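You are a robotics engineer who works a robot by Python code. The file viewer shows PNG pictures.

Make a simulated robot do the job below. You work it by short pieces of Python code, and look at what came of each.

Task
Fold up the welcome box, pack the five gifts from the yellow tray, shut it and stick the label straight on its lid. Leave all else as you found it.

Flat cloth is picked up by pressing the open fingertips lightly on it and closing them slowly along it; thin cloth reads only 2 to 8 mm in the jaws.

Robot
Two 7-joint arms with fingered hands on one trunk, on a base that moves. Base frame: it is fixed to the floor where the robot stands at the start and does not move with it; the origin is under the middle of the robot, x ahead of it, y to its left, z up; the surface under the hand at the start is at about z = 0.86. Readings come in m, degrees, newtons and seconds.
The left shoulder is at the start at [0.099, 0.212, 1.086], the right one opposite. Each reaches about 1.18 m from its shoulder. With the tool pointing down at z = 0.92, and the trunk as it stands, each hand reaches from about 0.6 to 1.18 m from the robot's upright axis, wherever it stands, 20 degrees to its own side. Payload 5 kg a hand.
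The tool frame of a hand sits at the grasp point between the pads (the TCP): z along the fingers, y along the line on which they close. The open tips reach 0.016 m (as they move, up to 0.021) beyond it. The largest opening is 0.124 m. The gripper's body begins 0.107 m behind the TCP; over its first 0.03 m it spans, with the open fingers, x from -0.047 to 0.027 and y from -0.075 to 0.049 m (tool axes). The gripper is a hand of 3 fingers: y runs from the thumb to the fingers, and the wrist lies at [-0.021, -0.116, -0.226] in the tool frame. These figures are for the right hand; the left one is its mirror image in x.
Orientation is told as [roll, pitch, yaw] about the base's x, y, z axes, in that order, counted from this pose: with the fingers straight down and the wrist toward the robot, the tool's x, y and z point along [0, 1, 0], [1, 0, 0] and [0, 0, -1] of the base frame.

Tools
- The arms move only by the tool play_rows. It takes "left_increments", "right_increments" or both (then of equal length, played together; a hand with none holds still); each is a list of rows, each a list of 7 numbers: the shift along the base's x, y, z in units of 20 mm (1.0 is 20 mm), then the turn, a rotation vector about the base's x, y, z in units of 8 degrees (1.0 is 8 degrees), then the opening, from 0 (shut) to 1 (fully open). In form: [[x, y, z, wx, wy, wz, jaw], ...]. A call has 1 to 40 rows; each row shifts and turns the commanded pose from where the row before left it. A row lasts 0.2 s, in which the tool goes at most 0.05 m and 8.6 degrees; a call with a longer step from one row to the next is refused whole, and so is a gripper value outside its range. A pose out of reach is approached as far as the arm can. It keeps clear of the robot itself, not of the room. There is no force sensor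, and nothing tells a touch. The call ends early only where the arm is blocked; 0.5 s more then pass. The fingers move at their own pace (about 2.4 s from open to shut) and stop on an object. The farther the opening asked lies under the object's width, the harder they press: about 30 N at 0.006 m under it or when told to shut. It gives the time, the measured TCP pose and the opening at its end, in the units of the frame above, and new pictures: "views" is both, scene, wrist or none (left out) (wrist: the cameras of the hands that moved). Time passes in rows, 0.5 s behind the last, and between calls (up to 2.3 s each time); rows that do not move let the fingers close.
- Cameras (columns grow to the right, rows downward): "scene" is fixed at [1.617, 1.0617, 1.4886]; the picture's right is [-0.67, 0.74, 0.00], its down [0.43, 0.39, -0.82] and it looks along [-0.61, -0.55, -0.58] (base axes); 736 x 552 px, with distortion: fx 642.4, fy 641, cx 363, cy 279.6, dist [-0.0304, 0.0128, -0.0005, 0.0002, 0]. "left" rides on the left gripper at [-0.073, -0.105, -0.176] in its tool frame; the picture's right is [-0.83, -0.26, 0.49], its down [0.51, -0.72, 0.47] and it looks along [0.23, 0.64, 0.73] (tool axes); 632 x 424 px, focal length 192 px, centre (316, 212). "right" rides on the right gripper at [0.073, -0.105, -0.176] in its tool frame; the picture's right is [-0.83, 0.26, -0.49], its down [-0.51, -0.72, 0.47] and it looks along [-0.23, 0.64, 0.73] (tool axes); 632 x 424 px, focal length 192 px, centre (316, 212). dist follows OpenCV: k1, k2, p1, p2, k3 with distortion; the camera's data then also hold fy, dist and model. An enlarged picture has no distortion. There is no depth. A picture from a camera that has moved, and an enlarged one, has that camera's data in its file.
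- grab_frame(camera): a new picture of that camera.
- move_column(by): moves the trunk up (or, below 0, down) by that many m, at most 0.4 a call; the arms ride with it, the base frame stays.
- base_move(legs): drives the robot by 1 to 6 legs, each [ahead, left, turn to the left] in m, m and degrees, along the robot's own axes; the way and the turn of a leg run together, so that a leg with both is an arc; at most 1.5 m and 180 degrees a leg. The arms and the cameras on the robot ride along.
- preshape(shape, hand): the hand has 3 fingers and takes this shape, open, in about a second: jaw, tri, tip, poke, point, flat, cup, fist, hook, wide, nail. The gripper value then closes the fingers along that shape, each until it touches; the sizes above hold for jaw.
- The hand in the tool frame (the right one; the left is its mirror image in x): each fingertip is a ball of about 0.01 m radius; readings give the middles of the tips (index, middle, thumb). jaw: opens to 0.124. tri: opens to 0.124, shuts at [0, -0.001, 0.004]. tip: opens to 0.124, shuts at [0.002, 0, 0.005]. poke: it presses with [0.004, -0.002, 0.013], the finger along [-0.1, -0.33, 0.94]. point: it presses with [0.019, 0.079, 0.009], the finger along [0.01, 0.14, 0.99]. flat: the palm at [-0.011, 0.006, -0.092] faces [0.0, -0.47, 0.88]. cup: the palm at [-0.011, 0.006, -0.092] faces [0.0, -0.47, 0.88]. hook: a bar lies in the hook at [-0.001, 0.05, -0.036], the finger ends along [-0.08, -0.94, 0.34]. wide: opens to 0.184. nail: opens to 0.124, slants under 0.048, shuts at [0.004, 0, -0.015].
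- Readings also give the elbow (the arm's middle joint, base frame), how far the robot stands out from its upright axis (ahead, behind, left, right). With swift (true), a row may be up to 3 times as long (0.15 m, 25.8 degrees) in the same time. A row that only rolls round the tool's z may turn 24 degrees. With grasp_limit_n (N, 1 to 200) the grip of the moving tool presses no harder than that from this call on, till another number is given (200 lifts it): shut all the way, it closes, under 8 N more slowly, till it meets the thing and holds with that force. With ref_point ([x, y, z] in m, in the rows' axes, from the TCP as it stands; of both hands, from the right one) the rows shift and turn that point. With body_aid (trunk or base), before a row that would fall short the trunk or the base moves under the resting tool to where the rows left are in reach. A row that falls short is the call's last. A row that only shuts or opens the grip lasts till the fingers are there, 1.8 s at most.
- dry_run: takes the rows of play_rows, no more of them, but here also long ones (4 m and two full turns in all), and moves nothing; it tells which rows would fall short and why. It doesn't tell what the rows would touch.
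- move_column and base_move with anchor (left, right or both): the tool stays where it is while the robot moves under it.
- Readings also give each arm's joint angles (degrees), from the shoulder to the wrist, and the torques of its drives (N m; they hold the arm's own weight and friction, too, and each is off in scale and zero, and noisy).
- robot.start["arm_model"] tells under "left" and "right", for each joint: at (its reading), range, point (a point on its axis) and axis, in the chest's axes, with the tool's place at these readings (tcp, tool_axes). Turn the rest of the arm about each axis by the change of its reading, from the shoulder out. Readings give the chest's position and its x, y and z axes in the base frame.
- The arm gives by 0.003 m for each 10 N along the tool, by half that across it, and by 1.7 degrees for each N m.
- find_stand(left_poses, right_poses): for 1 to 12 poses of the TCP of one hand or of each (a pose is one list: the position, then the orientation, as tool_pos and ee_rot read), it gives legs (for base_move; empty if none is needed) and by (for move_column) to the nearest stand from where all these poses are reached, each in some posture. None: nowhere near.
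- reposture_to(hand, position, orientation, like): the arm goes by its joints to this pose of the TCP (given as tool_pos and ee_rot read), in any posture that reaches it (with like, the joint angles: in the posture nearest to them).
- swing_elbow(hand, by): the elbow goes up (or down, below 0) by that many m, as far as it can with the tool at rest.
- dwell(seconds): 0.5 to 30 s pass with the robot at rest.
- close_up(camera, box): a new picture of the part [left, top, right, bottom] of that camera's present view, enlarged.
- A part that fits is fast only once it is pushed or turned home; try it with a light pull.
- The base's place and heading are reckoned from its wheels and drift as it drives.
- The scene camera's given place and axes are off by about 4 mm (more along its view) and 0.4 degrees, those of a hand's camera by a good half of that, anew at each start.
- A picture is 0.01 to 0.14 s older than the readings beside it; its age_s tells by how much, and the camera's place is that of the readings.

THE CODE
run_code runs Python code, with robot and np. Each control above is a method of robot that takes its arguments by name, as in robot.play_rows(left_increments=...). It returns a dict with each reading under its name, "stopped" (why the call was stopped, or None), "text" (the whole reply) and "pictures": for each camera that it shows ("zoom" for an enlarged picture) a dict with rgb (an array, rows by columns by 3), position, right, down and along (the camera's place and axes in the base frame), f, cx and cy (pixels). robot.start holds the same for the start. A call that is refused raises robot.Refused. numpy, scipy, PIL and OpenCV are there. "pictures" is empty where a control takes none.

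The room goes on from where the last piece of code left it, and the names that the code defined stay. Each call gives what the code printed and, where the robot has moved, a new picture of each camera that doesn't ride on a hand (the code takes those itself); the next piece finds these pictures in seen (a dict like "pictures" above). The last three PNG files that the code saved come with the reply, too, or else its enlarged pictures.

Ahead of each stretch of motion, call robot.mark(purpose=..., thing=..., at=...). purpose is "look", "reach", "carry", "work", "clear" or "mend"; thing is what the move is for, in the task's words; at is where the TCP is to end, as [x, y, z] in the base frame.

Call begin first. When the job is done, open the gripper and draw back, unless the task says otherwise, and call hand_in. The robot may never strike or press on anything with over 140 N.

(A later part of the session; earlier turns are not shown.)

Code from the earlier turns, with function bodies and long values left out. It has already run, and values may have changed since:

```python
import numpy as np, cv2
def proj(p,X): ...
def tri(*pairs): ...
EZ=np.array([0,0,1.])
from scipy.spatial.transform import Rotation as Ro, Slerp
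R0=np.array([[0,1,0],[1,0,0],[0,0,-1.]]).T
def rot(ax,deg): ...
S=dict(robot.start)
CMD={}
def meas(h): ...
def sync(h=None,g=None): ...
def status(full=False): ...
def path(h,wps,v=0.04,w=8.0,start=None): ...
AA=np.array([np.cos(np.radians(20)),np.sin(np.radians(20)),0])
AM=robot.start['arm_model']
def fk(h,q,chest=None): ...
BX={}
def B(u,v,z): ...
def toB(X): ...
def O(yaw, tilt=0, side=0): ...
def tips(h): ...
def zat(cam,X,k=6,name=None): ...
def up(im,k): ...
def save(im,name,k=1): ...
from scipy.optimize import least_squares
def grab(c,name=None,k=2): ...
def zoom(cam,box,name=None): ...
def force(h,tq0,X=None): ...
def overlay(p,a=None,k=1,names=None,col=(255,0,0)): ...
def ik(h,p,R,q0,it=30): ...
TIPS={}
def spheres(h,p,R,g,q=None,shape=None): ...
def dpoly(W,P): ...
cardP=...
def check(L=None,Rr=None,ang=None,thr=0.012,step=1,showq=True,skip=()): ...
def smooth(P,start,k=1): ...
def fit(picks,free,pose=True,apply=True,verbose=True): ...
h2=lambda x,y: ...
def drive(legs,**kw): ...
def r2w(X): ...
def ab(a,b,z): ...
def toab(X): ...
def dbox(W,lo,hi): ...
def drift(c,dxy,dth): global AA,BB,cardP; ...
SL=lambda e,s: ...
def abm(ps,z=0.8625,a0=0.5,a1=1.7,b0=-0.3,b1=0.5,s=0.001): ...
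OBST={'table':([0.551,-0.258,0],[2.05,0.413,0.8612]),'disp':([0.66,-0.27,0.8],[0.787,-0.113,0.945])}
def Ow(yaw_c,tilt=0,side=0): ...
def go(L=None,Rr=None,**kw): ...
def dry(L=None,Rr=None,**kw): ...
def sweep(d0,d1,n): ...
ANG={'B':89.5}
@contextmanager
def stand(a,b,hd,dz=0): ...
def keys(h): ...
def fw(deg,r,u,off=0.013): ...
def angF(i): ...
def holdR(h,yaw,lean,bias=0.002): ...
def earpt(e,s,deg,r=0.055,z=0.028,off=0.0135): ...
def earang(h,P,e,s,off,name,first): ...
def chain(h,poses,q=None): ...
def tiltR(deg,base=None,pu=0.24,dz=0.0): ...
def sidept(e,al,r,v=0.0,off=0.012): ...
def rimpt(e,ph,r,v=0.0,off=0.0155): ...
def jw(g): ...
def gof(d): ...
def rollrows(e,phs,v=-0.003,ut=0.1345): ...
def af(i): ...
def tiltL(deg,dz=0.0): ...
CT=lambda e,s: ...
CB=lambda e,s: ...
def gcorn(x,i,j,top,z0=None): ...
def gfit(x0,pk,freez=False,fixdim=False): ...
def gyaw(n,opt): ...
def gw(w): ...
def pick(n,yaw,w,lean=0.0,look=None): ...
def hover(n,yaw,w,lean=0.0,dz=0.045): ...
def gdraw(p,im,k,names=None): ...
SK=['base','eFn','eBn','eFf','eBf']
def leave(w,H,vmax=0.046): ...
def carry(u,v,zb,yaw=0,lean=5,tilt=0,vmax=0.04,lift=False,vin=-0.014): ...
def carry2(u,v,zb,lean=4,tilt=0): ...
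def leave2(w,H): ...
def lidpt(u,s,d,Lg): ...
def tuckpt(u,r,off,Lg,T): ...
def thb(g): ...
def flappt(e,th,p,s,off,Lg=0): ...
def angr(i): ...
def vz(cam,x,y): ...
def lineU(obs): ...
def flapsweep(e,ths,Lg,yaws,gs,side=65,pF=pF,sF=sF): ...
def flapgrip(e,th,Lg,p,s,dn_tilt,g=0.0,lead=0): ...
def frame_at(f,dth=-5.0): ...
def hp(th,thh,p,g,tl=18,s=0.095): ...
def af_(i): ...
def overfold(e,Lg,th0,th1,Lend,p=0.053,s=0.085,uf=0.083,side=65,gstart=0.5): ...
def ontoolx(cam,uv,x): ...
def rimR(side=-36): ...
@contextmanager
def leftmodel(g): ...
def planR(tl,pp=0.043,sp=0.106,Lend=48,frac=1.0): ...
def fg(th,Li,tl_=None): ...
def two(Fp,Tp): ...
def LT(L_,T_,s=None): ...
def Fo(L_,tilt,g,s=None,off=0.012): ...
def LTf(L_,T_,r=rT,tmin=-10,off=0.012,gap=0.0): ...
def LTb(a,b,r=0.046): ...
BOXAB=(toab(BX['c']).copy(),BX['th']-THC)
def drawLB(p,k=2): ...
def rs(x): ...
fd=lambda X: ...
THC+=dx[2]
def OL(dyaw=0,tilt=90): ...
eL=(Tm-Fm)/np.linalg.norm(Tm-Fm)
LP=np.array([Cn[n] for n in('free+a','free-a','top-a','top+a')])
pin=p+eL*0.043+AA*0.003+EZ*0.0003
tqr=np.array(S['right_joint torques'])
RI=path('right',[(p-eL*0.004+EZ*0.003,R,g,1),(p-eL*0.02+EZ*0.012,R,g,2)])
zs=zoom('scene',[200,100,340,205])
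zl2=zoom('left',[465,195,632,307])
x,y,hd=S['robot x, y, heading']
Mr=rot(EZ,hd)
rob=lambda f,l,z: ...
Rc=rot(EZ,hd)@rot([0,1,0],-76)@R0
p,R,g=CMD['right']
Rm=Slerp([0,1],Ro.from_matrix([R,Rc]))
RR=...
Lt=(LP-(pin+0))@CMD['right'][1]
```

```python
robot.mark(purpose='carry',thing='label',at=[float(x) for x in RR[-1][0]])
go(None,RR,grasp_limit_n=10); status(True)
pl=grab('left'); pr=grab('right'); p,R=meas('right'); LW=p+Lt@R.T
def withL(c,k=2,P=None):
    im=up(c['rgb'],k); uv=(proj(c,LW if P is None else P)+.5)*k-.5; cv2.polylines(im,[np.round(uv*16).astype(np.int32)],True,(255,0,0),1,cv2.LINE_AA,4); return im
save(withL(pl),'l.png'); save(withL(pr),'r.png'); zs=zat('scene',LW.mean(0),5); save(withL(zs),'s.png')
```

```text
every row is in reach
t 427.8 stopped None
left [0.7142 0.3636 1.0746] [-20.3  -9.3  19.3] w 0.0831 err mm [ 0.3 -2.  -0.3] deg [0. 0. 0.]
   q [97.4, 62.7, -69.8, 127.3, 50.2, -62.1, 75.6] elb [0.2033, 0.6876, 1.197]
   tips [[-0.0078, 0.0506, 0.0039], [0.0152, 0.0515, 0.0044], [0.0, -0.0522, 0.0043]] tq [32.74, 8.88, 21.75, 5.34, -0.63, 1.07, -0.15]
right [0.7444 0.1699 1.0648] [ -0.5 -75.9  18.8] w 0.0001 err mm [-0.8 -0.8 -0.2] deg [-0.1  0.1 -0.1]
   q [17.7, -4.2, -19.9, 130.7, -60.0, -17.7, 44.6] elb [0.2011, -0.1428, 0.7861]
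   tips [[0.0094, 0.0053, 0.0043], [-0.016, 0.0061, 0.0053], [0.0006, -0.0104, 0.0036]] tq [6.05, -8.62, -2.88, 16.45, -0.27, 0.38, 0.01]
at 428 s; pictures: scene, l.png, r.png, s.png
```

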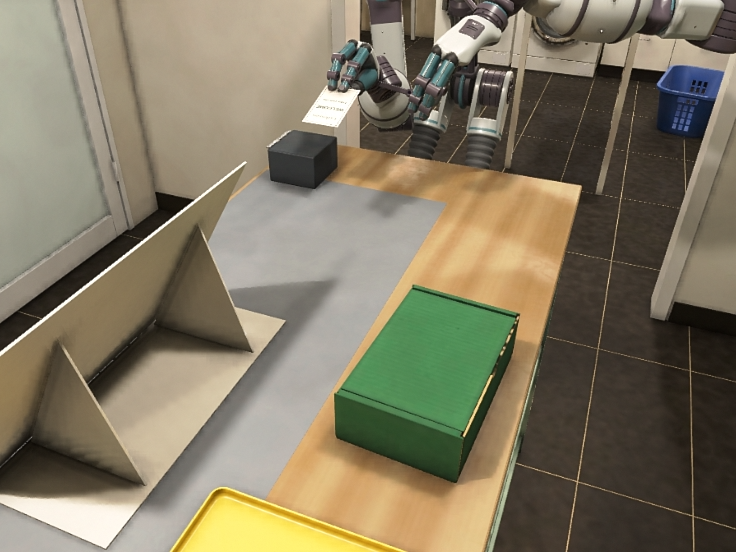

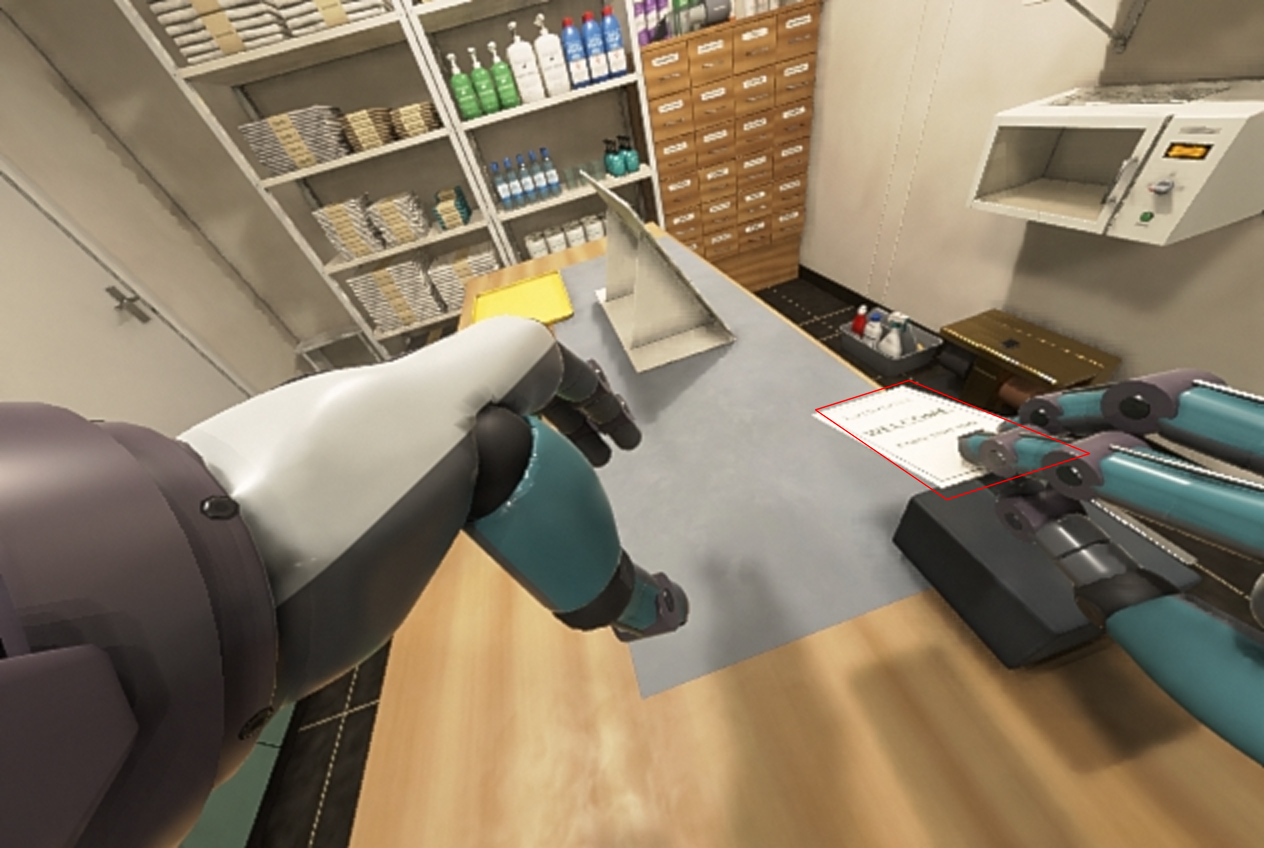

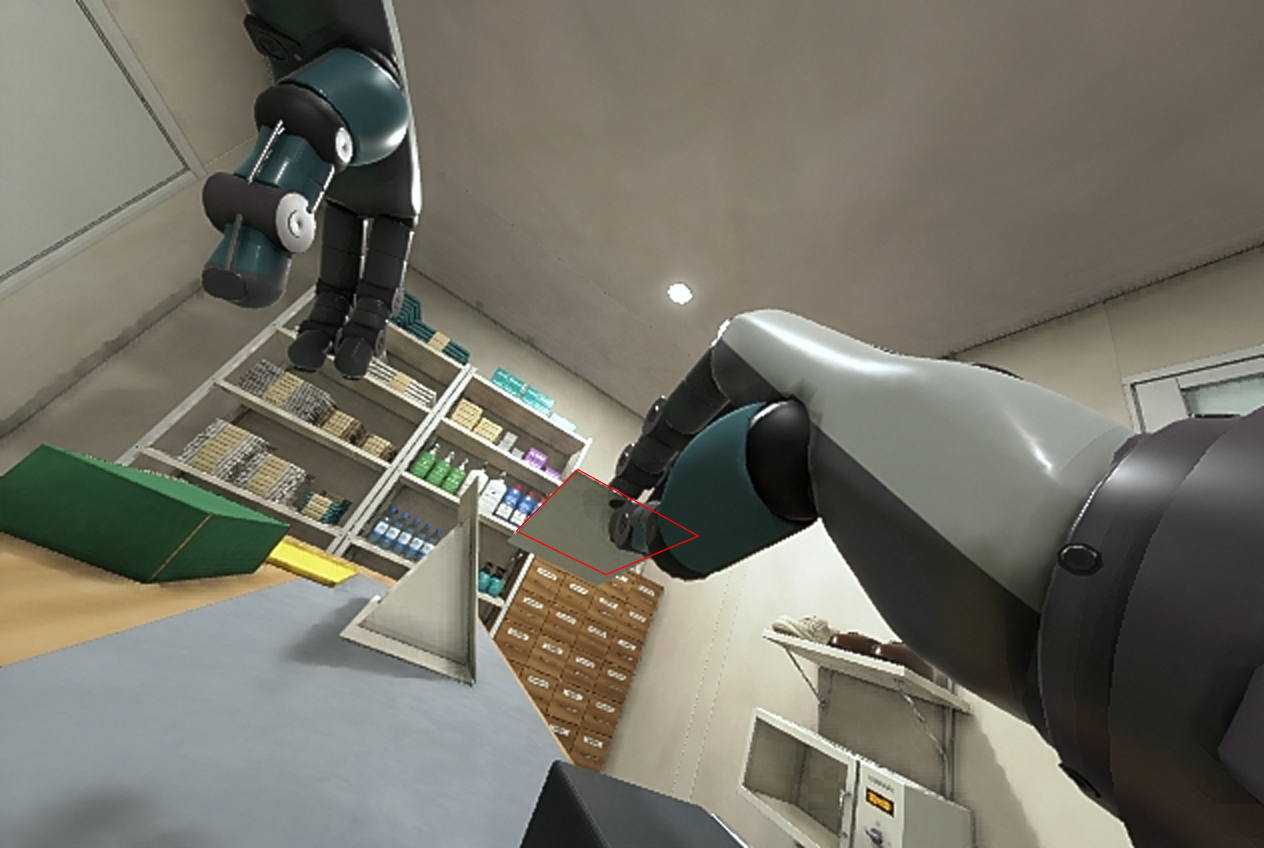

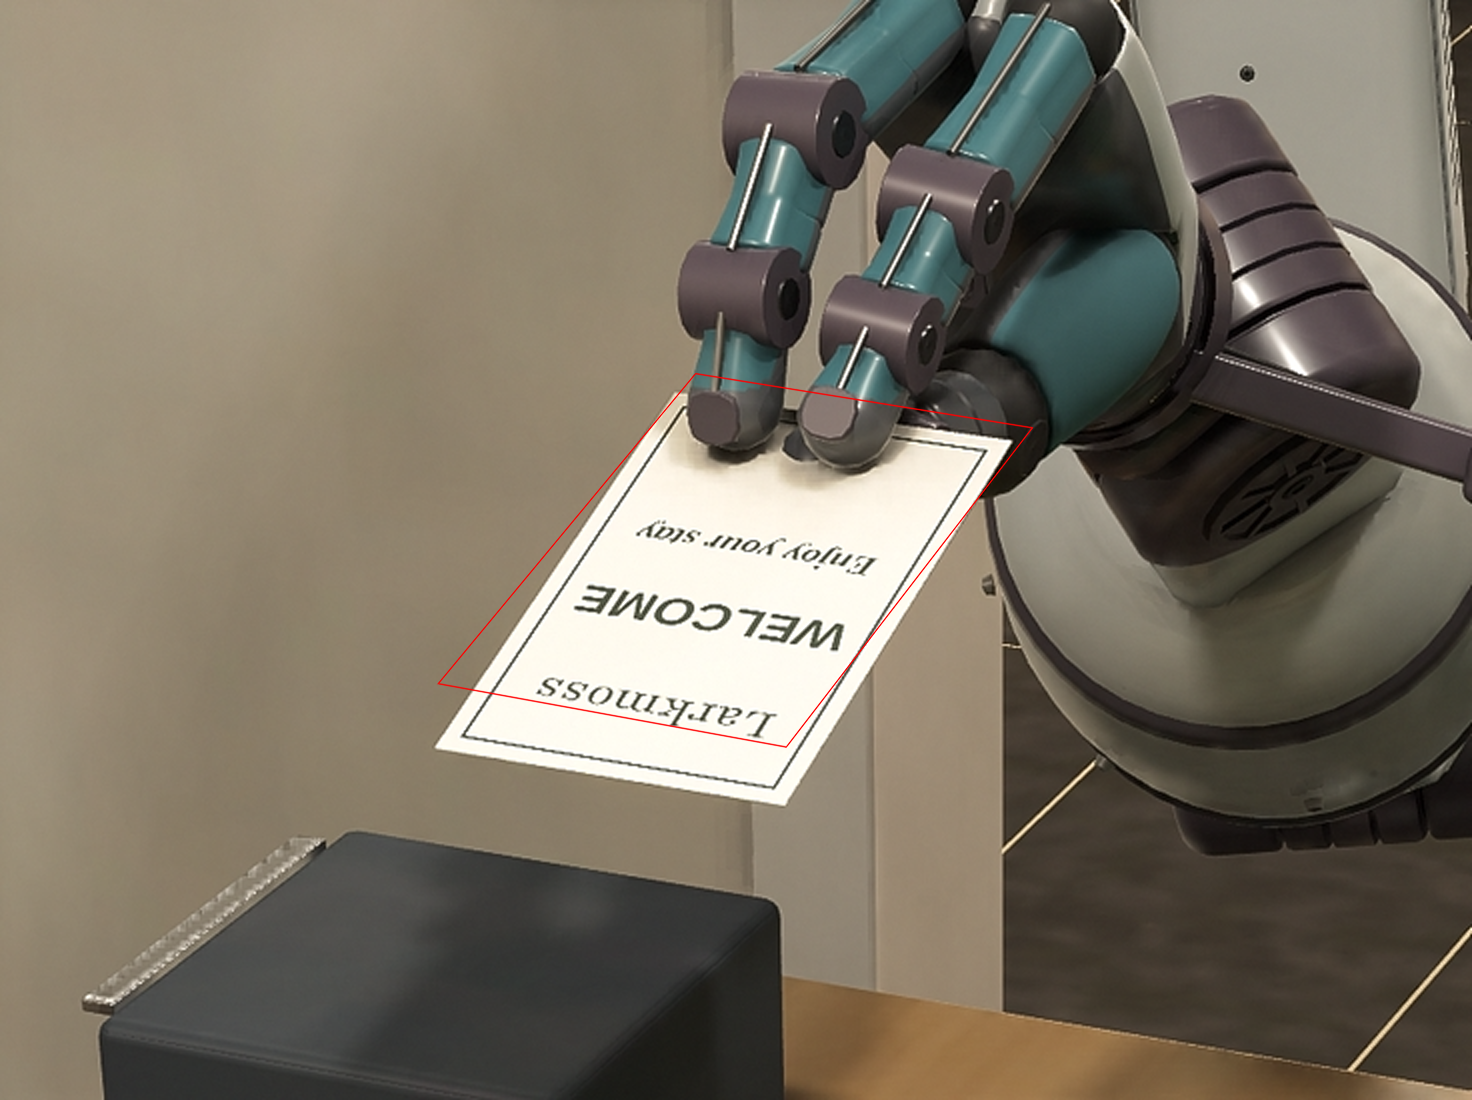

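```python
status(True); print(S['robot x, y, heading']); print({k:S[k] for k in S if 'stand' in k or 'chest' in k}); print(BX,THC,BOXAB,ANG); print(OBST); print(TIPS.keys())
```

```text
t 427.8 stopped None
left [0.7142 0.3636 1.0746] [-20.3  -9.3  19.3] w 0.0831 err mm [ 0.3 -2.  -0.3] deg [0. 0. 0.]
   q [97.4, 62.7, -69.8, 127.3, 50.2, -62.1, 75.6] elb [0.2033, 0.6876, 1.197]
   tips [[-0.0078, 0.0506, 0.0039], [0.0152, 0.0515, 0.0044], [0.0, -0.0522, 0.0043]] tq [32.74, 8.88, 21.75, 5.34, -0.63, 1.07, -0.15]
right [0.7444 0.1699 1.0648] [ -0.5 -75.9  18.8] w 0.0001 err mm [-0.8 -0.8 -0.2] deg [-0.1  0.1 -0.1]
   q [17.7, -4.2, -19.9, 130.7, -60.0, -17.7, 44.6] elb [0.2011, -0.1428, 0.7861]
   tips [[0.0094, 0.0053, 0.0043], [-0.016, 0.0061, 0.0053], [0.0006, -0.0104, 0.0036]] tq [6.05, -8.62, -2.88, 16.45, -0.27, 0.38, 0.01]
[0.1111, 0.002, 18.4]
{'stands out': [0.769, 0.26, 0.706, 0.282], 'chest position': [0.1567, 0.0163, 1.2694], 'chest axes': [[0.8573, 0.2885, -0.4264], [-0.319, 0.9477, -0.0002], [0.404, 0.1362, 0.9045]]}
{'c': array([1.1269, 0.7112, 0.8602]), 'th': np.float64(-162.819287328033)} -158.72691890170697 (array([1.2712, 0.2933, 0.8602]), np.float64(-4.092368426326033)) {'B': 89, 'F': 90, 'eFn': 98.2036450198596, 'L': 90, 'eBn': 92, 'Sn': 90, 'Rn': 90, 'In': 90, 'eFf': 90, 'eBf': 90, 'Sf': 90, 'Rf': 90, 'If': 90, 'T': 90, 'dn': 92, 'df': 90}
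{'table': ([0.551, -0.258, 0], [2.05, 0.413, 0.8612]), 'disp': ([0.658, -0.232, 0.8], [0.783, -0.11, 0.94])}
dict_keys(['flat', 'wide', 'point'])
at 428 s; pictures: none, as the robot has not moved
```

```python
ps=grab('scene','s.png',1); pl=grab('left','l.png',2); pr=grab('right','r.png',2)
```

```text
at 428 s; pictures: s.png, l.png, r.png
```

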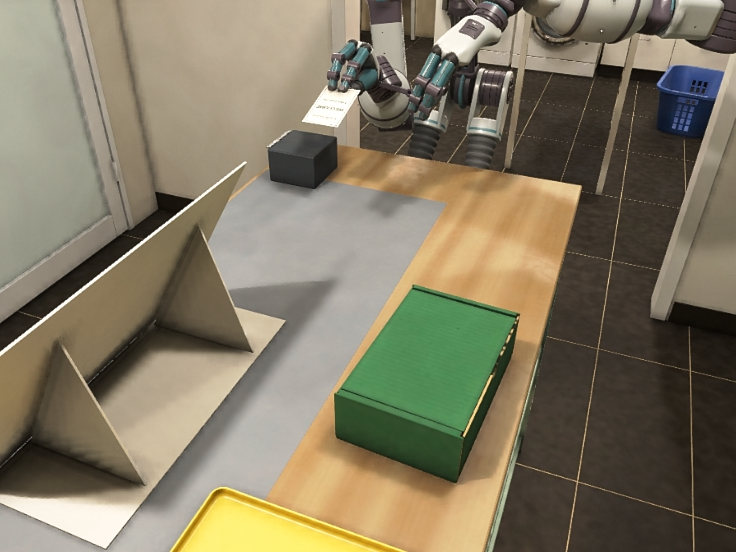

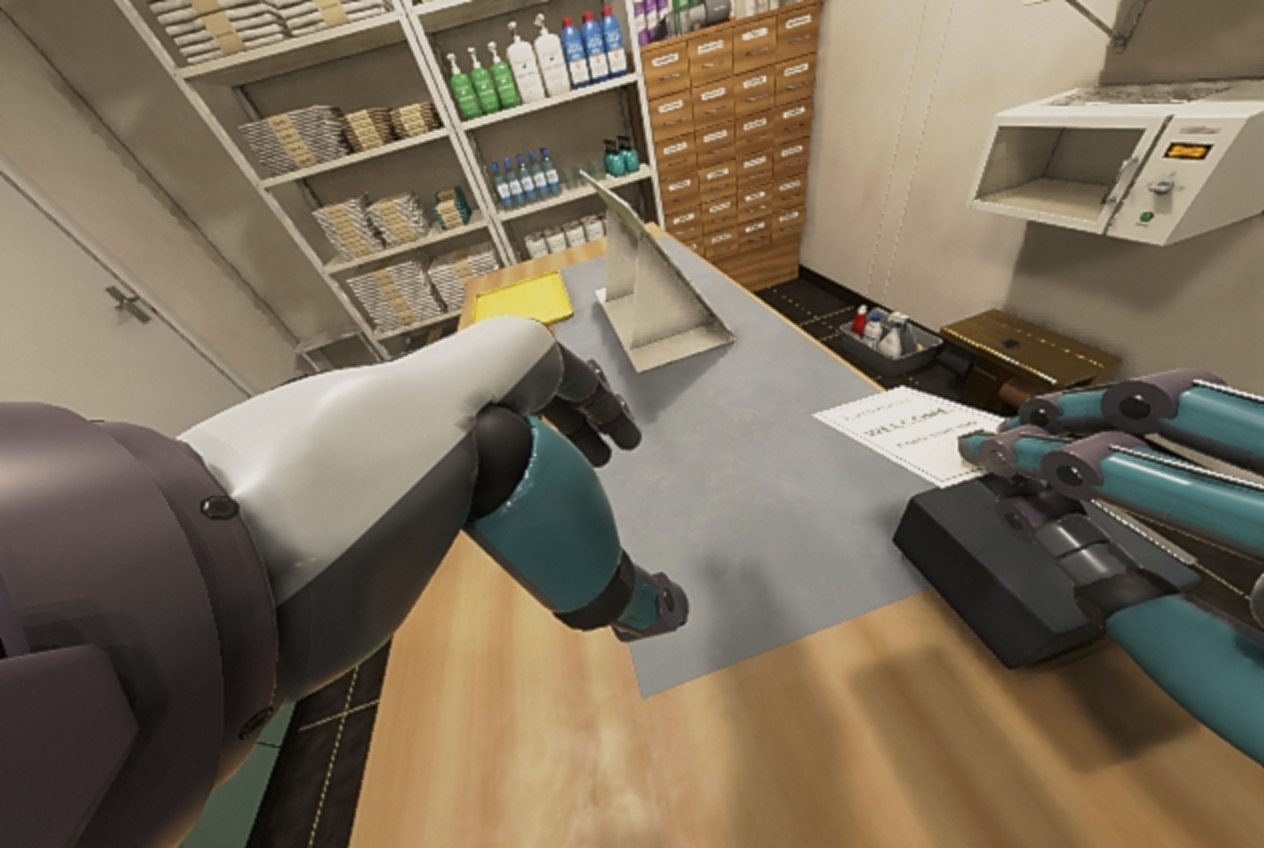

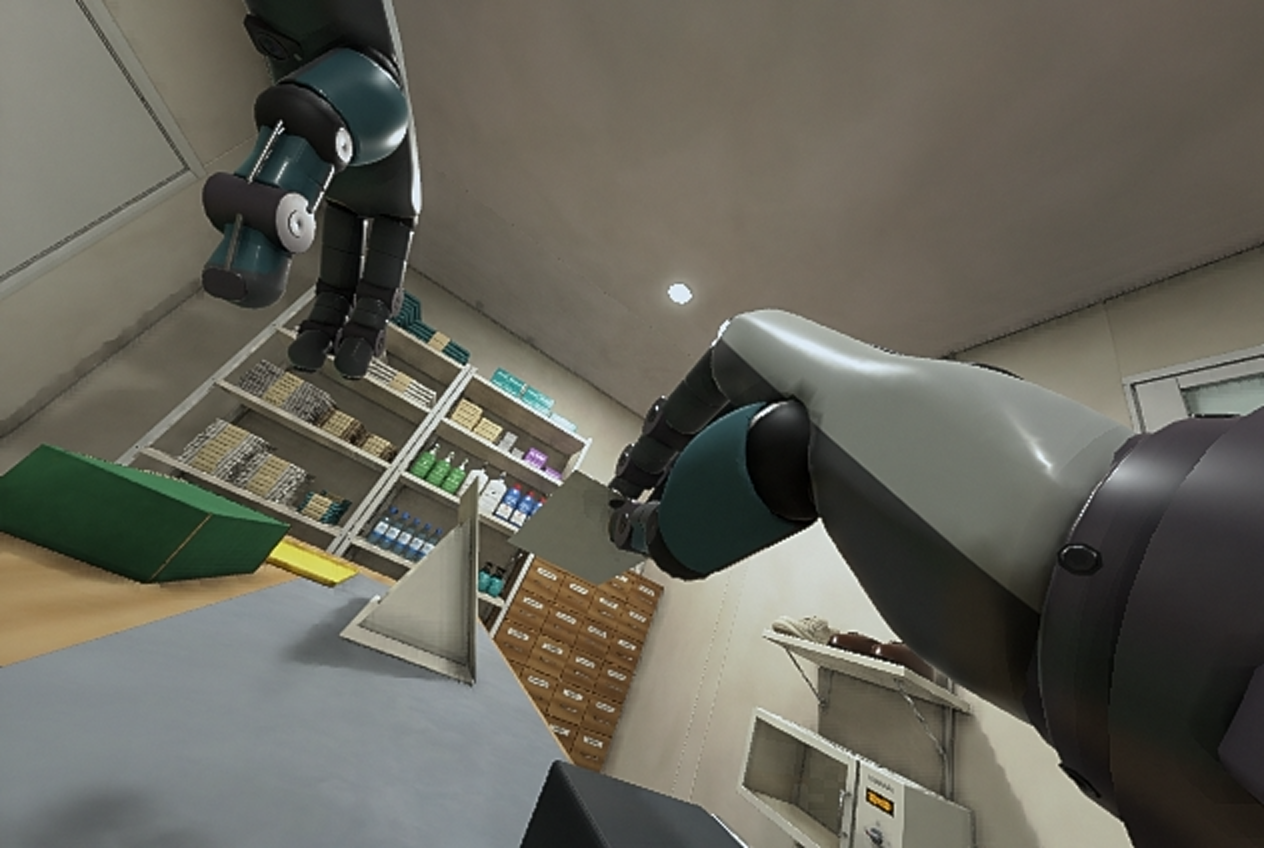

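```python
def simlegs(legs,n=20):
    x,y,h=S['robot x, y, heading']; out=[]
    for a,l,t in legs:
        for i in range(n):
            hm=np.radians(h+t/n/2); x+=(a*np.cos(hm)-l*np.sin(hm))/n; y+=(a*np.sin(hm)+l*np.cos(hm))/n; h+=t/n; out.append((x,y,h))
    return np.array(out)
tgt=B(0,-0.70,0); hd=BX['th']+90; print(tgt,toab(tgt),hd)
dth=hd-S['robot x, y, heading'][2]
def res(x):
    o=simlegs([[0,x[0],0],[0,1.04,dth],[0,x[1],0]])[-1]; return o[:2]-tgt[:2]
s=least_squares(res,[0.35,0.5]); legs=[[0,float(s.x[0]),0],[0,1.04,float(dth)],[0,float(s.x[1]),0]]; print(legs)
T=simlegs(legs); x0,y0,h0=S['robot x, y, heading']
sp=[spheres(h,*CMD[h],S[h+'_joint angles']) for h in('left','right')]
cor=ab(0.551,0.413,0)
for i,(x,y,h) in enumerate(T):
    if i%3: continue
    o=[]
    for nm,W,r in sp:
        W2=(W-[x0,y0,0])@rot(EZ,h-h0).T+[x,y,0]
        d=dbox(W2,*OBST['table'])-r; dc=np.min([dpoly(W2,c) for c in cardP],0)-r
        o+=[round(d.min(),3),nm[d.argmin()],round(dc.min(),3)]
    print(i,toab(np.array([x,y,0]))[:2].round(2),round(h),'corner',round(np.linalg.norm([x,y]-cor[:2]),3),o)
```

```text
[0.9202 1.3799 0.8602] [1.3212 0.9915 0.8602] -72.819287328033
[[0, 0.41024574881944686, 0], [0, 1.04, -91.219287328033], [0, 0.5354597439940804, 0]]
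0 [0.07 0.02] 18 corner 0.621 [np.float64(0.194), np.str_('th2'), np.float64(0.403), np.float64(0.106), np.str_('wrist'), np.float64(0.472)]
3 [0.07 0.08] 18 corner 0.582 [np.float64(0.194), np.str_('th2'), np.float64(0.426), np.float64(0.104), np.str_('wrist'), np.float64(0.47)]
6 [0.07 0.14] 18 corner 0.547 [np.float64(0.194), np.str_('th2'), np.float64(0.456), np.float64(0.103), np.str_('wrist'), np.float64(0.472)]
9 [0.08 0.21] 18 corner 0.517 [np.float64(0.194), np.str_('th2'), np.float64(0.49), np.float64(0.102), np.str_('wrist'), np.float64(0.48)]
12 [0.08 0.27] 18 corner 0.492 [np.float64(0.194), np.str_('th2'), np.float64(0.529), np.float64(0.1), np.str_('wrist'), np.float64(0.495)]
15 [0.08 0.33] 18 corner 0.475 [np.float64(0.197), np.str_('th2'), np.float64(0.572), np.float64(0.099), np.str_('wrist'), np.float64(0.517)]
18 [0.09 0.39] 18 corner 0.465 [np.float64(0.216), np.str_('th2'), np.float64(0.618), np.float64(0.098), np.str_('wrist'), np.float64(0.545)]
21 [0.1  0.51] 9 corner 0.461 [np.float64(0.225), np.str_('th2'), np.float64(0.608), np.float64(0.099), np.str_('wrist'), np.float64(0.563)]
24 [0.15 0.66] -4 corner 0.47 [np.float64(0.216), np.str_('mid3'), np.float64(0.566), np.float64(0.098), np.str_('wrist'), np.float64(0.575)]
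27 [0.24 0.79] -18 corner 0.494 [np.float64(0.205), np.str_('mid3'), np.float64(0.522), np.float64(0.108), np.str_('wrist'), np.float64(0.587)]
30 [0.35 0.9 ] -32 corner 0.528 [np.float64(0.199), np.str_('mid3'), np.float64(0.481), np.float64(0.132), np.str_('wrist'), np.float64(0.595)]
33 [0.48 0.98] -45 corner 0.569 [np.float64(0.196), np.str_('th2'), np.float64(0.438), np.float64(0.16), np.str_('wrist'), np.float64(0.602)]
36 [0.63 1.02] -59 corner 0.615 [np.float64(0.194), np.str_('th2'), np.float64(0.404), np.float64(0.171), np.str_('th0'), np.float64(0.609)]
39 [0.79 1.03] -73 corner 0.66 [np.float64(0.194), np.str_('th2'), np.float64(0.385), np.float64(0.173), np.str_('th0'), np.float64(0.615)]
42 [0.87 1.02] -73 corner 0.688 [np.float64(0.194), np.str_('th2'), np.float64(0.326), np.float64(0.172), np.str_('th0'), np.float64(0.55)]
45 [0.95 1.02] -73 corner 0.723 [np.float64(0.194), np.str_('th2'), np.float64(0.278), np.float64(0.171), np.str_('th0'), np.float64(0.488)]
48 [1.03 1.01] -73 corner 0.766 [np.float64(0.194), np.str_('th2'), np.float64(0.247), np.float64(0.17), np.str_('th0'), np.float64(0.432)]
51 [1.11 1.01] -73 corner 0.814 [np.float64(0.194), np.str_('th2'), np.float64(0.237), np.float64(0.17), np.str_('th0'), np.float64(0.385)]
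54 [1.19 1.  ] -73 corner 0.867 [np.float64(0.194), np.str_('th2'), np.float64(0.231), np.float64(0.169), np.str_('th0'), np.float64(0.35)]
57 [1.27 1.  ] -73 corner 0.924 [np.float64(0.194), np.str_('th2'), np.float64(0.225), np.float64(0.167), np.str_('wrist'), np.float64(0.331)]
at 428 s; pictures: none, as the robot has not moved
```

```python
for vv in(-0.68,-0.70):
  t=toab(B(-0.01,vv,0))
  with stand(t[0],t[1],BX['th']+90):
    qr=S['right_joint angles']; ql=S['left_joint angles']
    for nm,p,R in [('place',B(0.0185,-0.045,0.118),O(90,75)),('back',B(0.0185,-0.11,0.125),O(90,75)),('back2',B(0.06,-0.13,0.16),O(90,75))]:
        qr,e=ik('right',p,R,qr,100); print(vv,nm,qr.round(),round(e,4),toB(fk('right',qr)[2][3]).round(3))
    for nm,p,R in [('l1',B(-0.06,0.03,0.19),O(55,15,-10)),('press',B(0.0185,0.045,0.10),O(35,15)),('press2',B(0.0185,-0.045,0.10),O(35,15))]:
        ql,e=ik('left',p,R,ql,100); print(vv,nm,ql.round(),round(e,4),toB(fk('left',ql)[2][3]).round(3))
print(AM['left']['range'],AM['right']['range']); print(TIPS)
```

```text
-0.68 place [  6. -23.  -9. 125. -67.   8.  43.] 0.0003 [ 0.011 -0.726 -0.024]
-0.68 back [ -4. -23. -12. 131. -60.  10.  35.] 0.0003 [ 0.009 -0.794  0.001]
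-0.68 back2 [ -3. -12. -14. 138. -63.  -0.  44.] 0.0 [ 0.093 -0.8   -0.027]
-0.68 l1 [ 98.  52. -73. 118.  60. -49.  40.] 0.0002 [-0.578 -0.306  0.315]
-0.68 press [ 95.  42. -78. 108.  64. -42.  14.] 0.0 [-0.516 -0.258  0.276]
-0.68 press2 [ 93.  47. -79. 122.  54. -45.  26.] 0.0001 [-0.546 -0.286  0.272]
-0.7 place [  9. -23.  -8. 123. -69.   8.  46.] 0.0003 [ 0.011 -0.725 -0.03 ]
-0.7 back [ -1. -23. -12. 129. -64.   9.  39.] 0.0003 [ 0.01  -0.792 -0.009]
-0.7 back2 [  1. -10. -14. 137. -67.  -3.  50.] 0.0 [ 0.11  -0.794 -0.042]
-0.7 l1 [ 98.  51. -73. 115.  62. -49.  38.] 0.0 [-0.57  -0.318  0.315]
-0.7 press [ 95.  41. -78. 105.  66. -41.  11.] 0.0 [-0.508 -0.271  0.277]
-0.7 press2 [ 93.  46. -79. 119.  56. -44.  24.] 0.0001 [-0.54  -0.3    0.273]
[[-66.0, 170.0], [-23.0, 147.0], [-147.0, 147.0], [2.0, 144.0], [-164.0, 164.0], [-115.0, 115.0], [-172.0, 172.0]] [[-66.0, 170.0], [-23.0, 147.0], [-147.0, 147.0], [2.0, 144.0], [-164.0, 164.0], [-115.0, 115.0], [-172.0, 172.0]]
@lru_cache(None)
{'flat': [[0.0159, 0.1182, -0.0295], [-0.0148, 0.1304, -0.0232], [0.061, 0.0634, -0.0549]], 'wide': [[0.0088, 0.1015, -0.0187], [-0.0151, 0.1019, -0.0187], [0, -0.103, -0.0194]], 'point': [[0.0194, 0.082, -0.002], [-0.0138, -0.0094, -0.0625], [0.024, 0.036, -0.034]]}
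at 428 s; pictures: none, as the robot has not moved
```

```python
def relmap(us,vs):
    x0,y0,h0=S['robot x, y, heading']; c=B(us,vs,0)*[1,1,0]; M=rot(EZ,h0-(BX['th']+90))
    return lambda p,R:(np.array([x0,y0,0])+M@(p-c),M@R)
for us,vs in((-0.06,-0.70),(-0.12,-0.70)):
    m=relmap(us,vs)
    PR=path('right',[(*m(B(0.0185,-0.045,0.118),O(90,75)),0),(*m(B(0.0185,-0.11,0.125),O(90,75)),0),(*m(B(0.10,-0.13,0.17),O(90,70)),0)])
    PL=path('left',[(*m(B(-0.06,0.03,0.19),O(55,15,-10)),0),(*m(B(0.0185,0.045,0.10),O(35,15)),0),(*m(B(0.0185,-0.045,0.10),O(35,15)),0)])
    print(us,vs); r=dry(None,PR); r=dry(PL,None)
    t=toab(B(us,vs,0)); print(t)
    with stand(t[0],t[1],BX['th']+90):
        qr=S['right_joint angles']
        for nm,p,R in [('place',B(0.0185,-0.045,0.118),O(90,75)),('back',B(0.0185,-0.11,0.125),O(90,75))]:
            qr,e=ik('right',p,R,qr,100); print(nm,qr.round(),round(e,4),toB(fk('right',qr)[2][3]).round(3))
```

```text
-0.06 -0.7
every row is in reach
every row is in reach
[1.381  0.9872 0.8602]
place [ 10. -15.  -6. 125. -75.   4.  59.] 0.0001 [ 0.022 -0.72  -0.053]
back [  1. -19.  -7. 132. -74.   9.  56.] 0.0003 [-0.003 -0.788 -0.026]
-0.12 -0.7
every row is in reach
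left hand would fall short: row 11, 12, 13 (row 11: the arm would meet the other arm; short by 0.015 m and 0.0 degrees; the last pose is in reach with the trunk moved by -0.05 m; with body_aid the robot looks for a place from which the rows are in reach)
[1.4409 0.983  0.8602]
place [ 11.  -5.  -4. 126. -66.  -1.  60.] 0.0 [ 0.048 -0.715 -0.07 ]
back [  3.  -8.  -4. 133. -67.   3.  59.] 0.0001 [ 0.027 -0.784 -0.05 ]
at 428 s; pictures: scene
```

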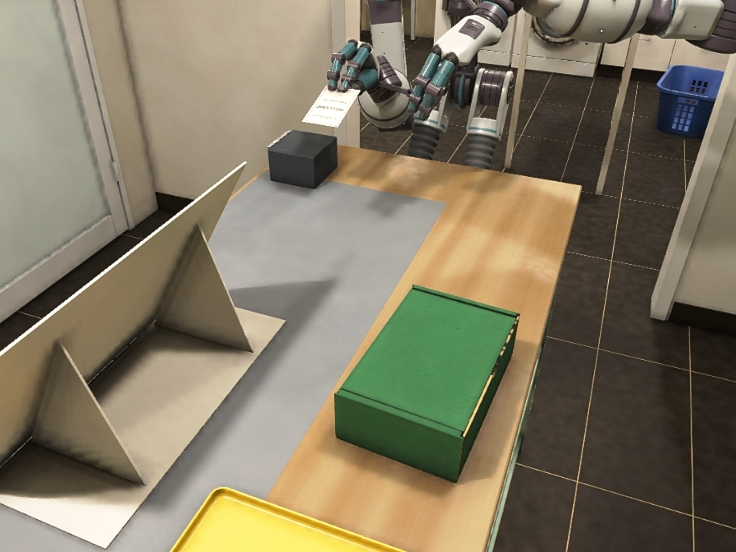

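```python
tgt=B(-0.07,-0.695,0)
def res(x):
    o=simlegs([[0,x[0],0],[0,1.02,dth],[0,x[1],0]])[-1]; return o[:2]-tgt[:2]
s=least_squares(res,[0.35,0.5]); legs=[[0,round(float(s.x[0]),3),0],[0,1.02,round(float(dth),2)],[0,round(float(s.x[1]),3),0]]; print(legs)
T=simlegs(legs); A_=toab(np.c_[T[:,:2],np.zeros(len(T))]); print('max b',A_[:,1].max(),'corner',np.linalg.norm(T[:,:2]-cor[:2],axis=1).min())
x0,y0,h0=S['robot x, y, heading']; endp=rot(EZ,dth)@(CMD['right'][0]-[x0,y0,0])+[T[-1,0],T[-1,1],0]; print(toB(endp))
robot.mark(purpose='carry',thing='label',at=[float(v) for v in endp])
drive(legs); status()
```

```text
[[0, 0.418, 0], [0, 1.02, -91.22], [0, 0.618, 0]]
max b 1.0271927684459081 corner 0.46158919707526735
[-0.0297 -0.0399  0.2048]
base [0.994, 1.3759, -72.7] a,b 1.4254656575803049 0.9215120558403714 None
t 446.1 stopped None
left [1.3396 0.7657 1.075 ] [-20.3  -9.3 -72.2] w 0.0831 err mm [-6.4 -0.5  0.1] deg [-0.   0.  -0.4]
   q [97.4, 62.7, -69.8, 127.3, 50.2, -62.1, 75.6] elb [1.6767, 1.2683, 1.1977]
right [1.1457 0.7418 1.065 ] [ -0.6 -76.  -72.7] w 0.0001 err mm [-4.8  3.2  0. ] deg [-0.   0.1 -0.6]
   q [17.7, -4.3, -19.9, 130.6, -60.0, -17.7, 44.6] elb [0.8479, 1.2947, 0.786]
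at 446 s; pictures: scene
```

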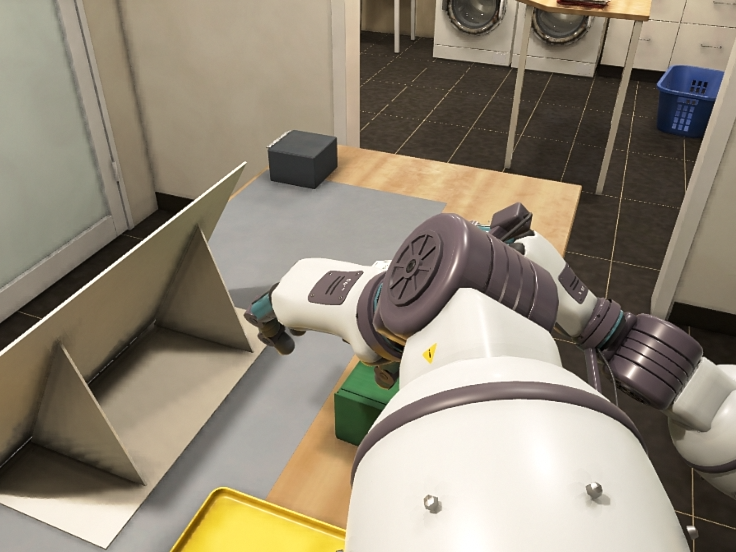

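```python
sync(); print(CMD['left'][2],CMD['right'][2])
pl=grab('left'); pr=grab('right')
LW=CMD['right'][0]+Lt@CMD['right'][1].T
save(withL(dict(pl,rgb=overlay(pl,names=['L','F'])),2,LW),'l.png'); save(withL(dict(pr,rgb=overlay(pr,names=['L','F'])),2,LW),'r.png')
print(toB(CMD['left'][0]),toB(CMD['right'][0]))
```

```text
0.45 0.0
[-0.2193  0.0107  0.2148] [-0.027  -0.0237  0.2048]
at 446 s; pictures: l.png, r.png
```

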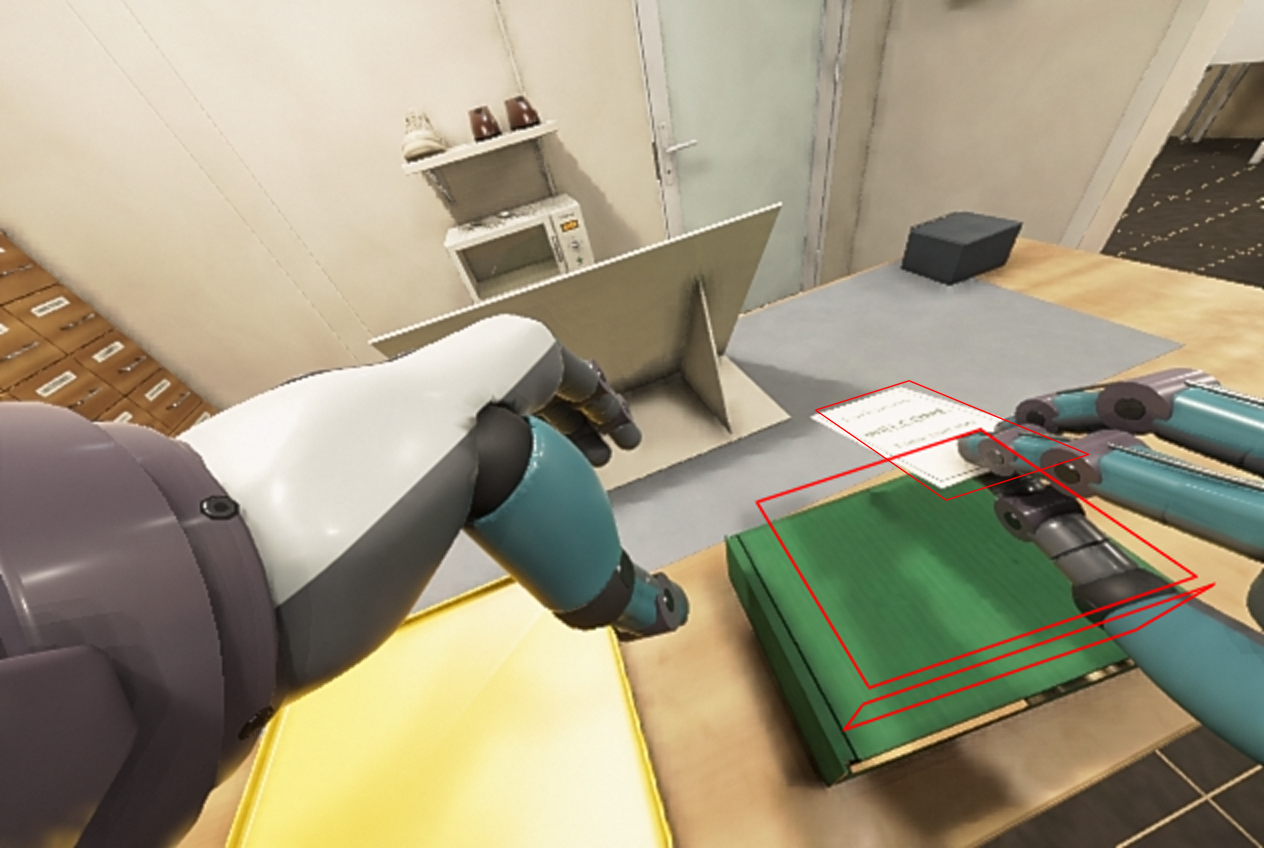

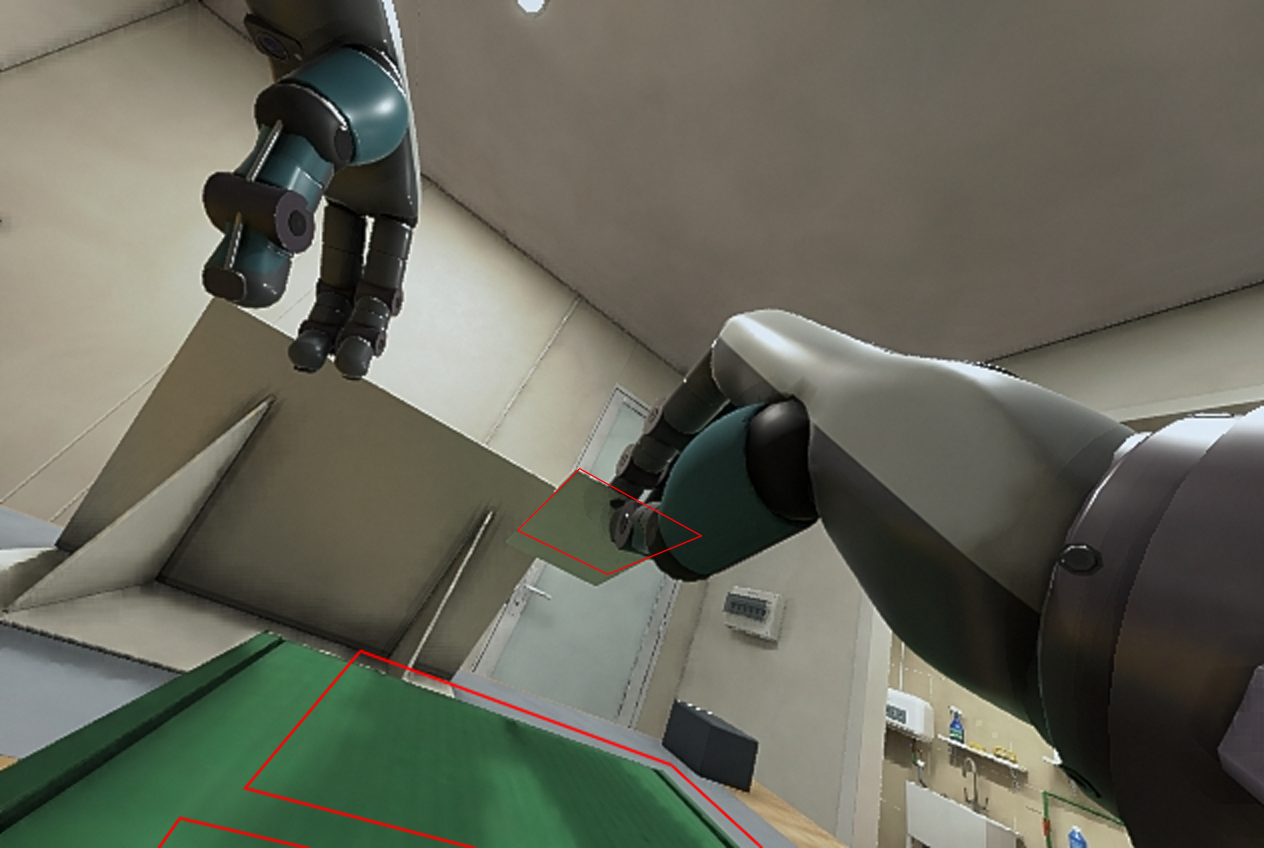

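```python
z1=zoom('left',[340,215,610,396],'z1.png'); z2=zoom('right',[100,270,370,424],'z2.png'); z3=zoom('left',[395,175,555,282],'z3.png')
print(z1['rgb'].shape,z2['rgb'].shape,z3['rgb'].shape)
```

```text
(424, 632, 3) (424, 632, 3) (424, 632, 3)
at 446 s; pictures: z1.png, z2.png, z3.png
```

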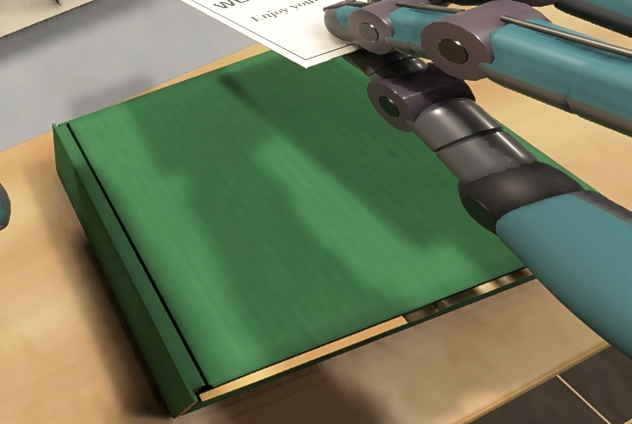

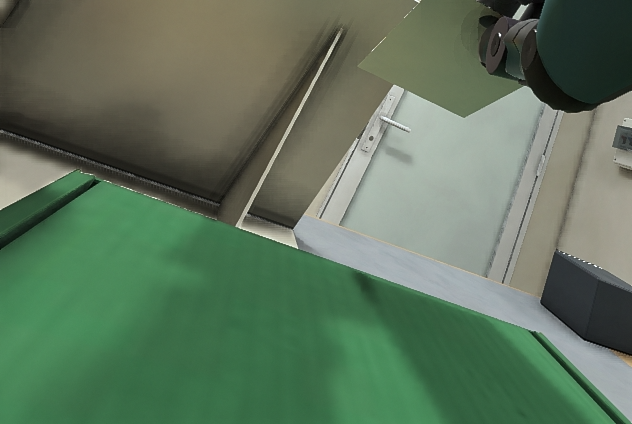

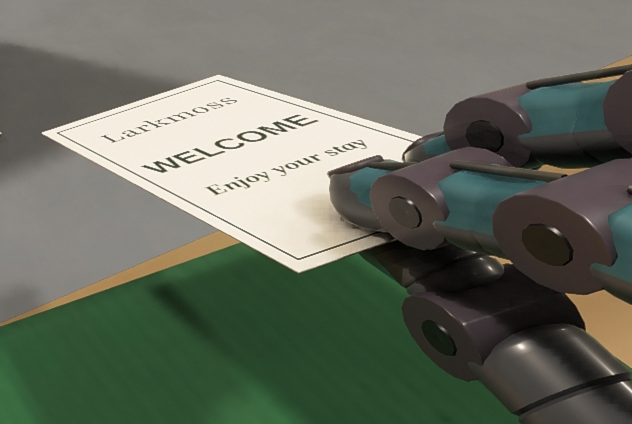

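```python
c0=BX['c'].copy(); th0=BX['th']
picks=[(z1,CT(-1,1),0,np.array([52.5,125.])),(z1,CT(-1,-1),0,np.array([193,403.])),(z1,CB(-1,-1),0,np.array([173,418.])),(z1,CB(-1,1),0,np.array([56.5,171.])),(z2,CT(-1,1),0,np.array([77,170.5])),(z2,CT(1,1),0,np.array([543,333.]))]
fit(picks,[],apply=False)
print(toB(z1['position']),toB(z2['position']))
for a,b in(((z3,(41.5,133)),(z2,(358,64.5))),((z3,(218,75)),(z2,(464,117.5)))):
    X,e=tri(a,b); print((X-CMD['right'][0])@CMD['right'][1],e)
X,e=tri((z3,(300,272.5)),(pr,h2(579,471))); print((X-CMD['right'][0])@CMD['right'][1],e)
z4=zoom('left',[405,325,510,396],'z4.png'); z5=zoom('left',[480,305,585,376],'z5.png'); z6=zoom('right',[245,225,350,296],'z6.png')
```

```text
dxy,dth [19.8 29.4  1.2] {} res mm [ 0.1 -0.4 -0.5 -0.9 -1.1  0.7  0.9  3.7  2.5 -2.   0.4 -2.3]
[-0.2099 -0.1208  0.3924] [-0.1016 -0.215   0.1489]
[ 0.041  -0.01    0.1092] [0.0009, 0.0009]
[-0.0356 -0.0106  0.1119] [0.0009, 0.0009]
[ 0.0371  0.0009 -0.0036] [0.0007, 0.0007]
at 446 s; pictures: z4.png, z5.png, z6.png
```

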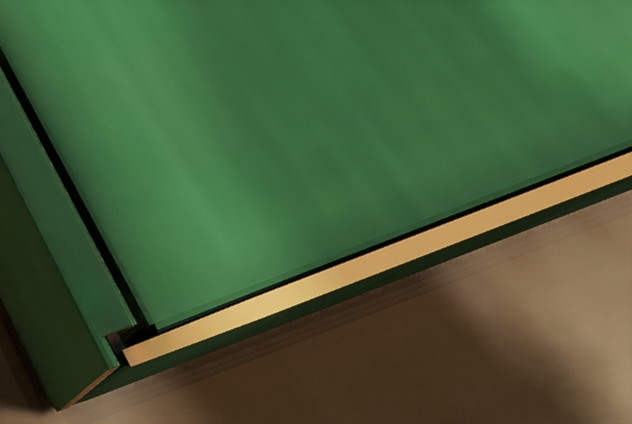

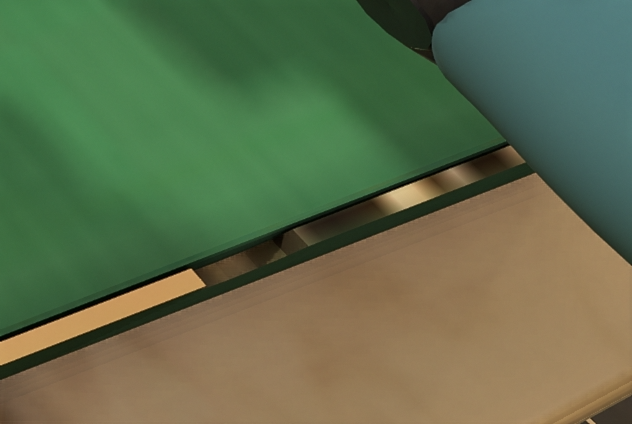

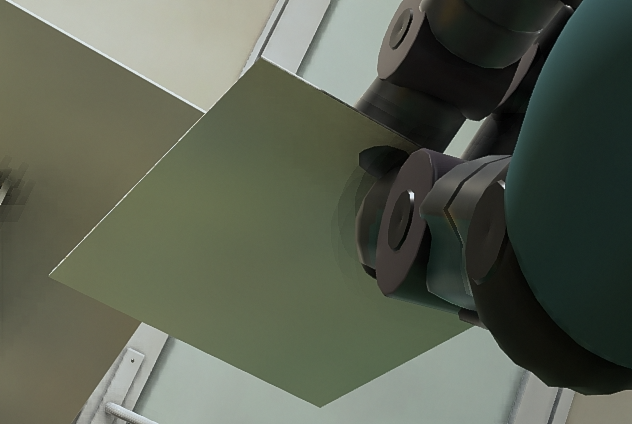

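```python
fit(picks[:3]+picks[4:],[]); print(BX)
drift(c0,(BX['c']-c0)[:2],BX['th']-th0); THC+=BX['th']-th0
za=zoom('left',[398,178,503,249]); zb=zoom('left',[345,250,450,321]); zc=zoom('right',[110,295,215,366]); zd=zoom('right',[280,350,385,421])
save(za['rgb'],'z1.png',2); save(zb['rgb'],'z2.png',2); save(np.hstack([zc['rgb'],zd['rgb']]),'z3.png',1)
```

```text
dxy,dth [19.8 30.   1.3] {} res mm [ 0.2  0.2 -0.1  0.  -0.7  1.7  2.  -1.9  0.4 -2.1]
{'c': array([1.1467, 0.7412, 0.8602]), 'th': np.float64(-161.50406679106382)}
at 446 s; pictures: z1.png, z2.png, z3.png
```

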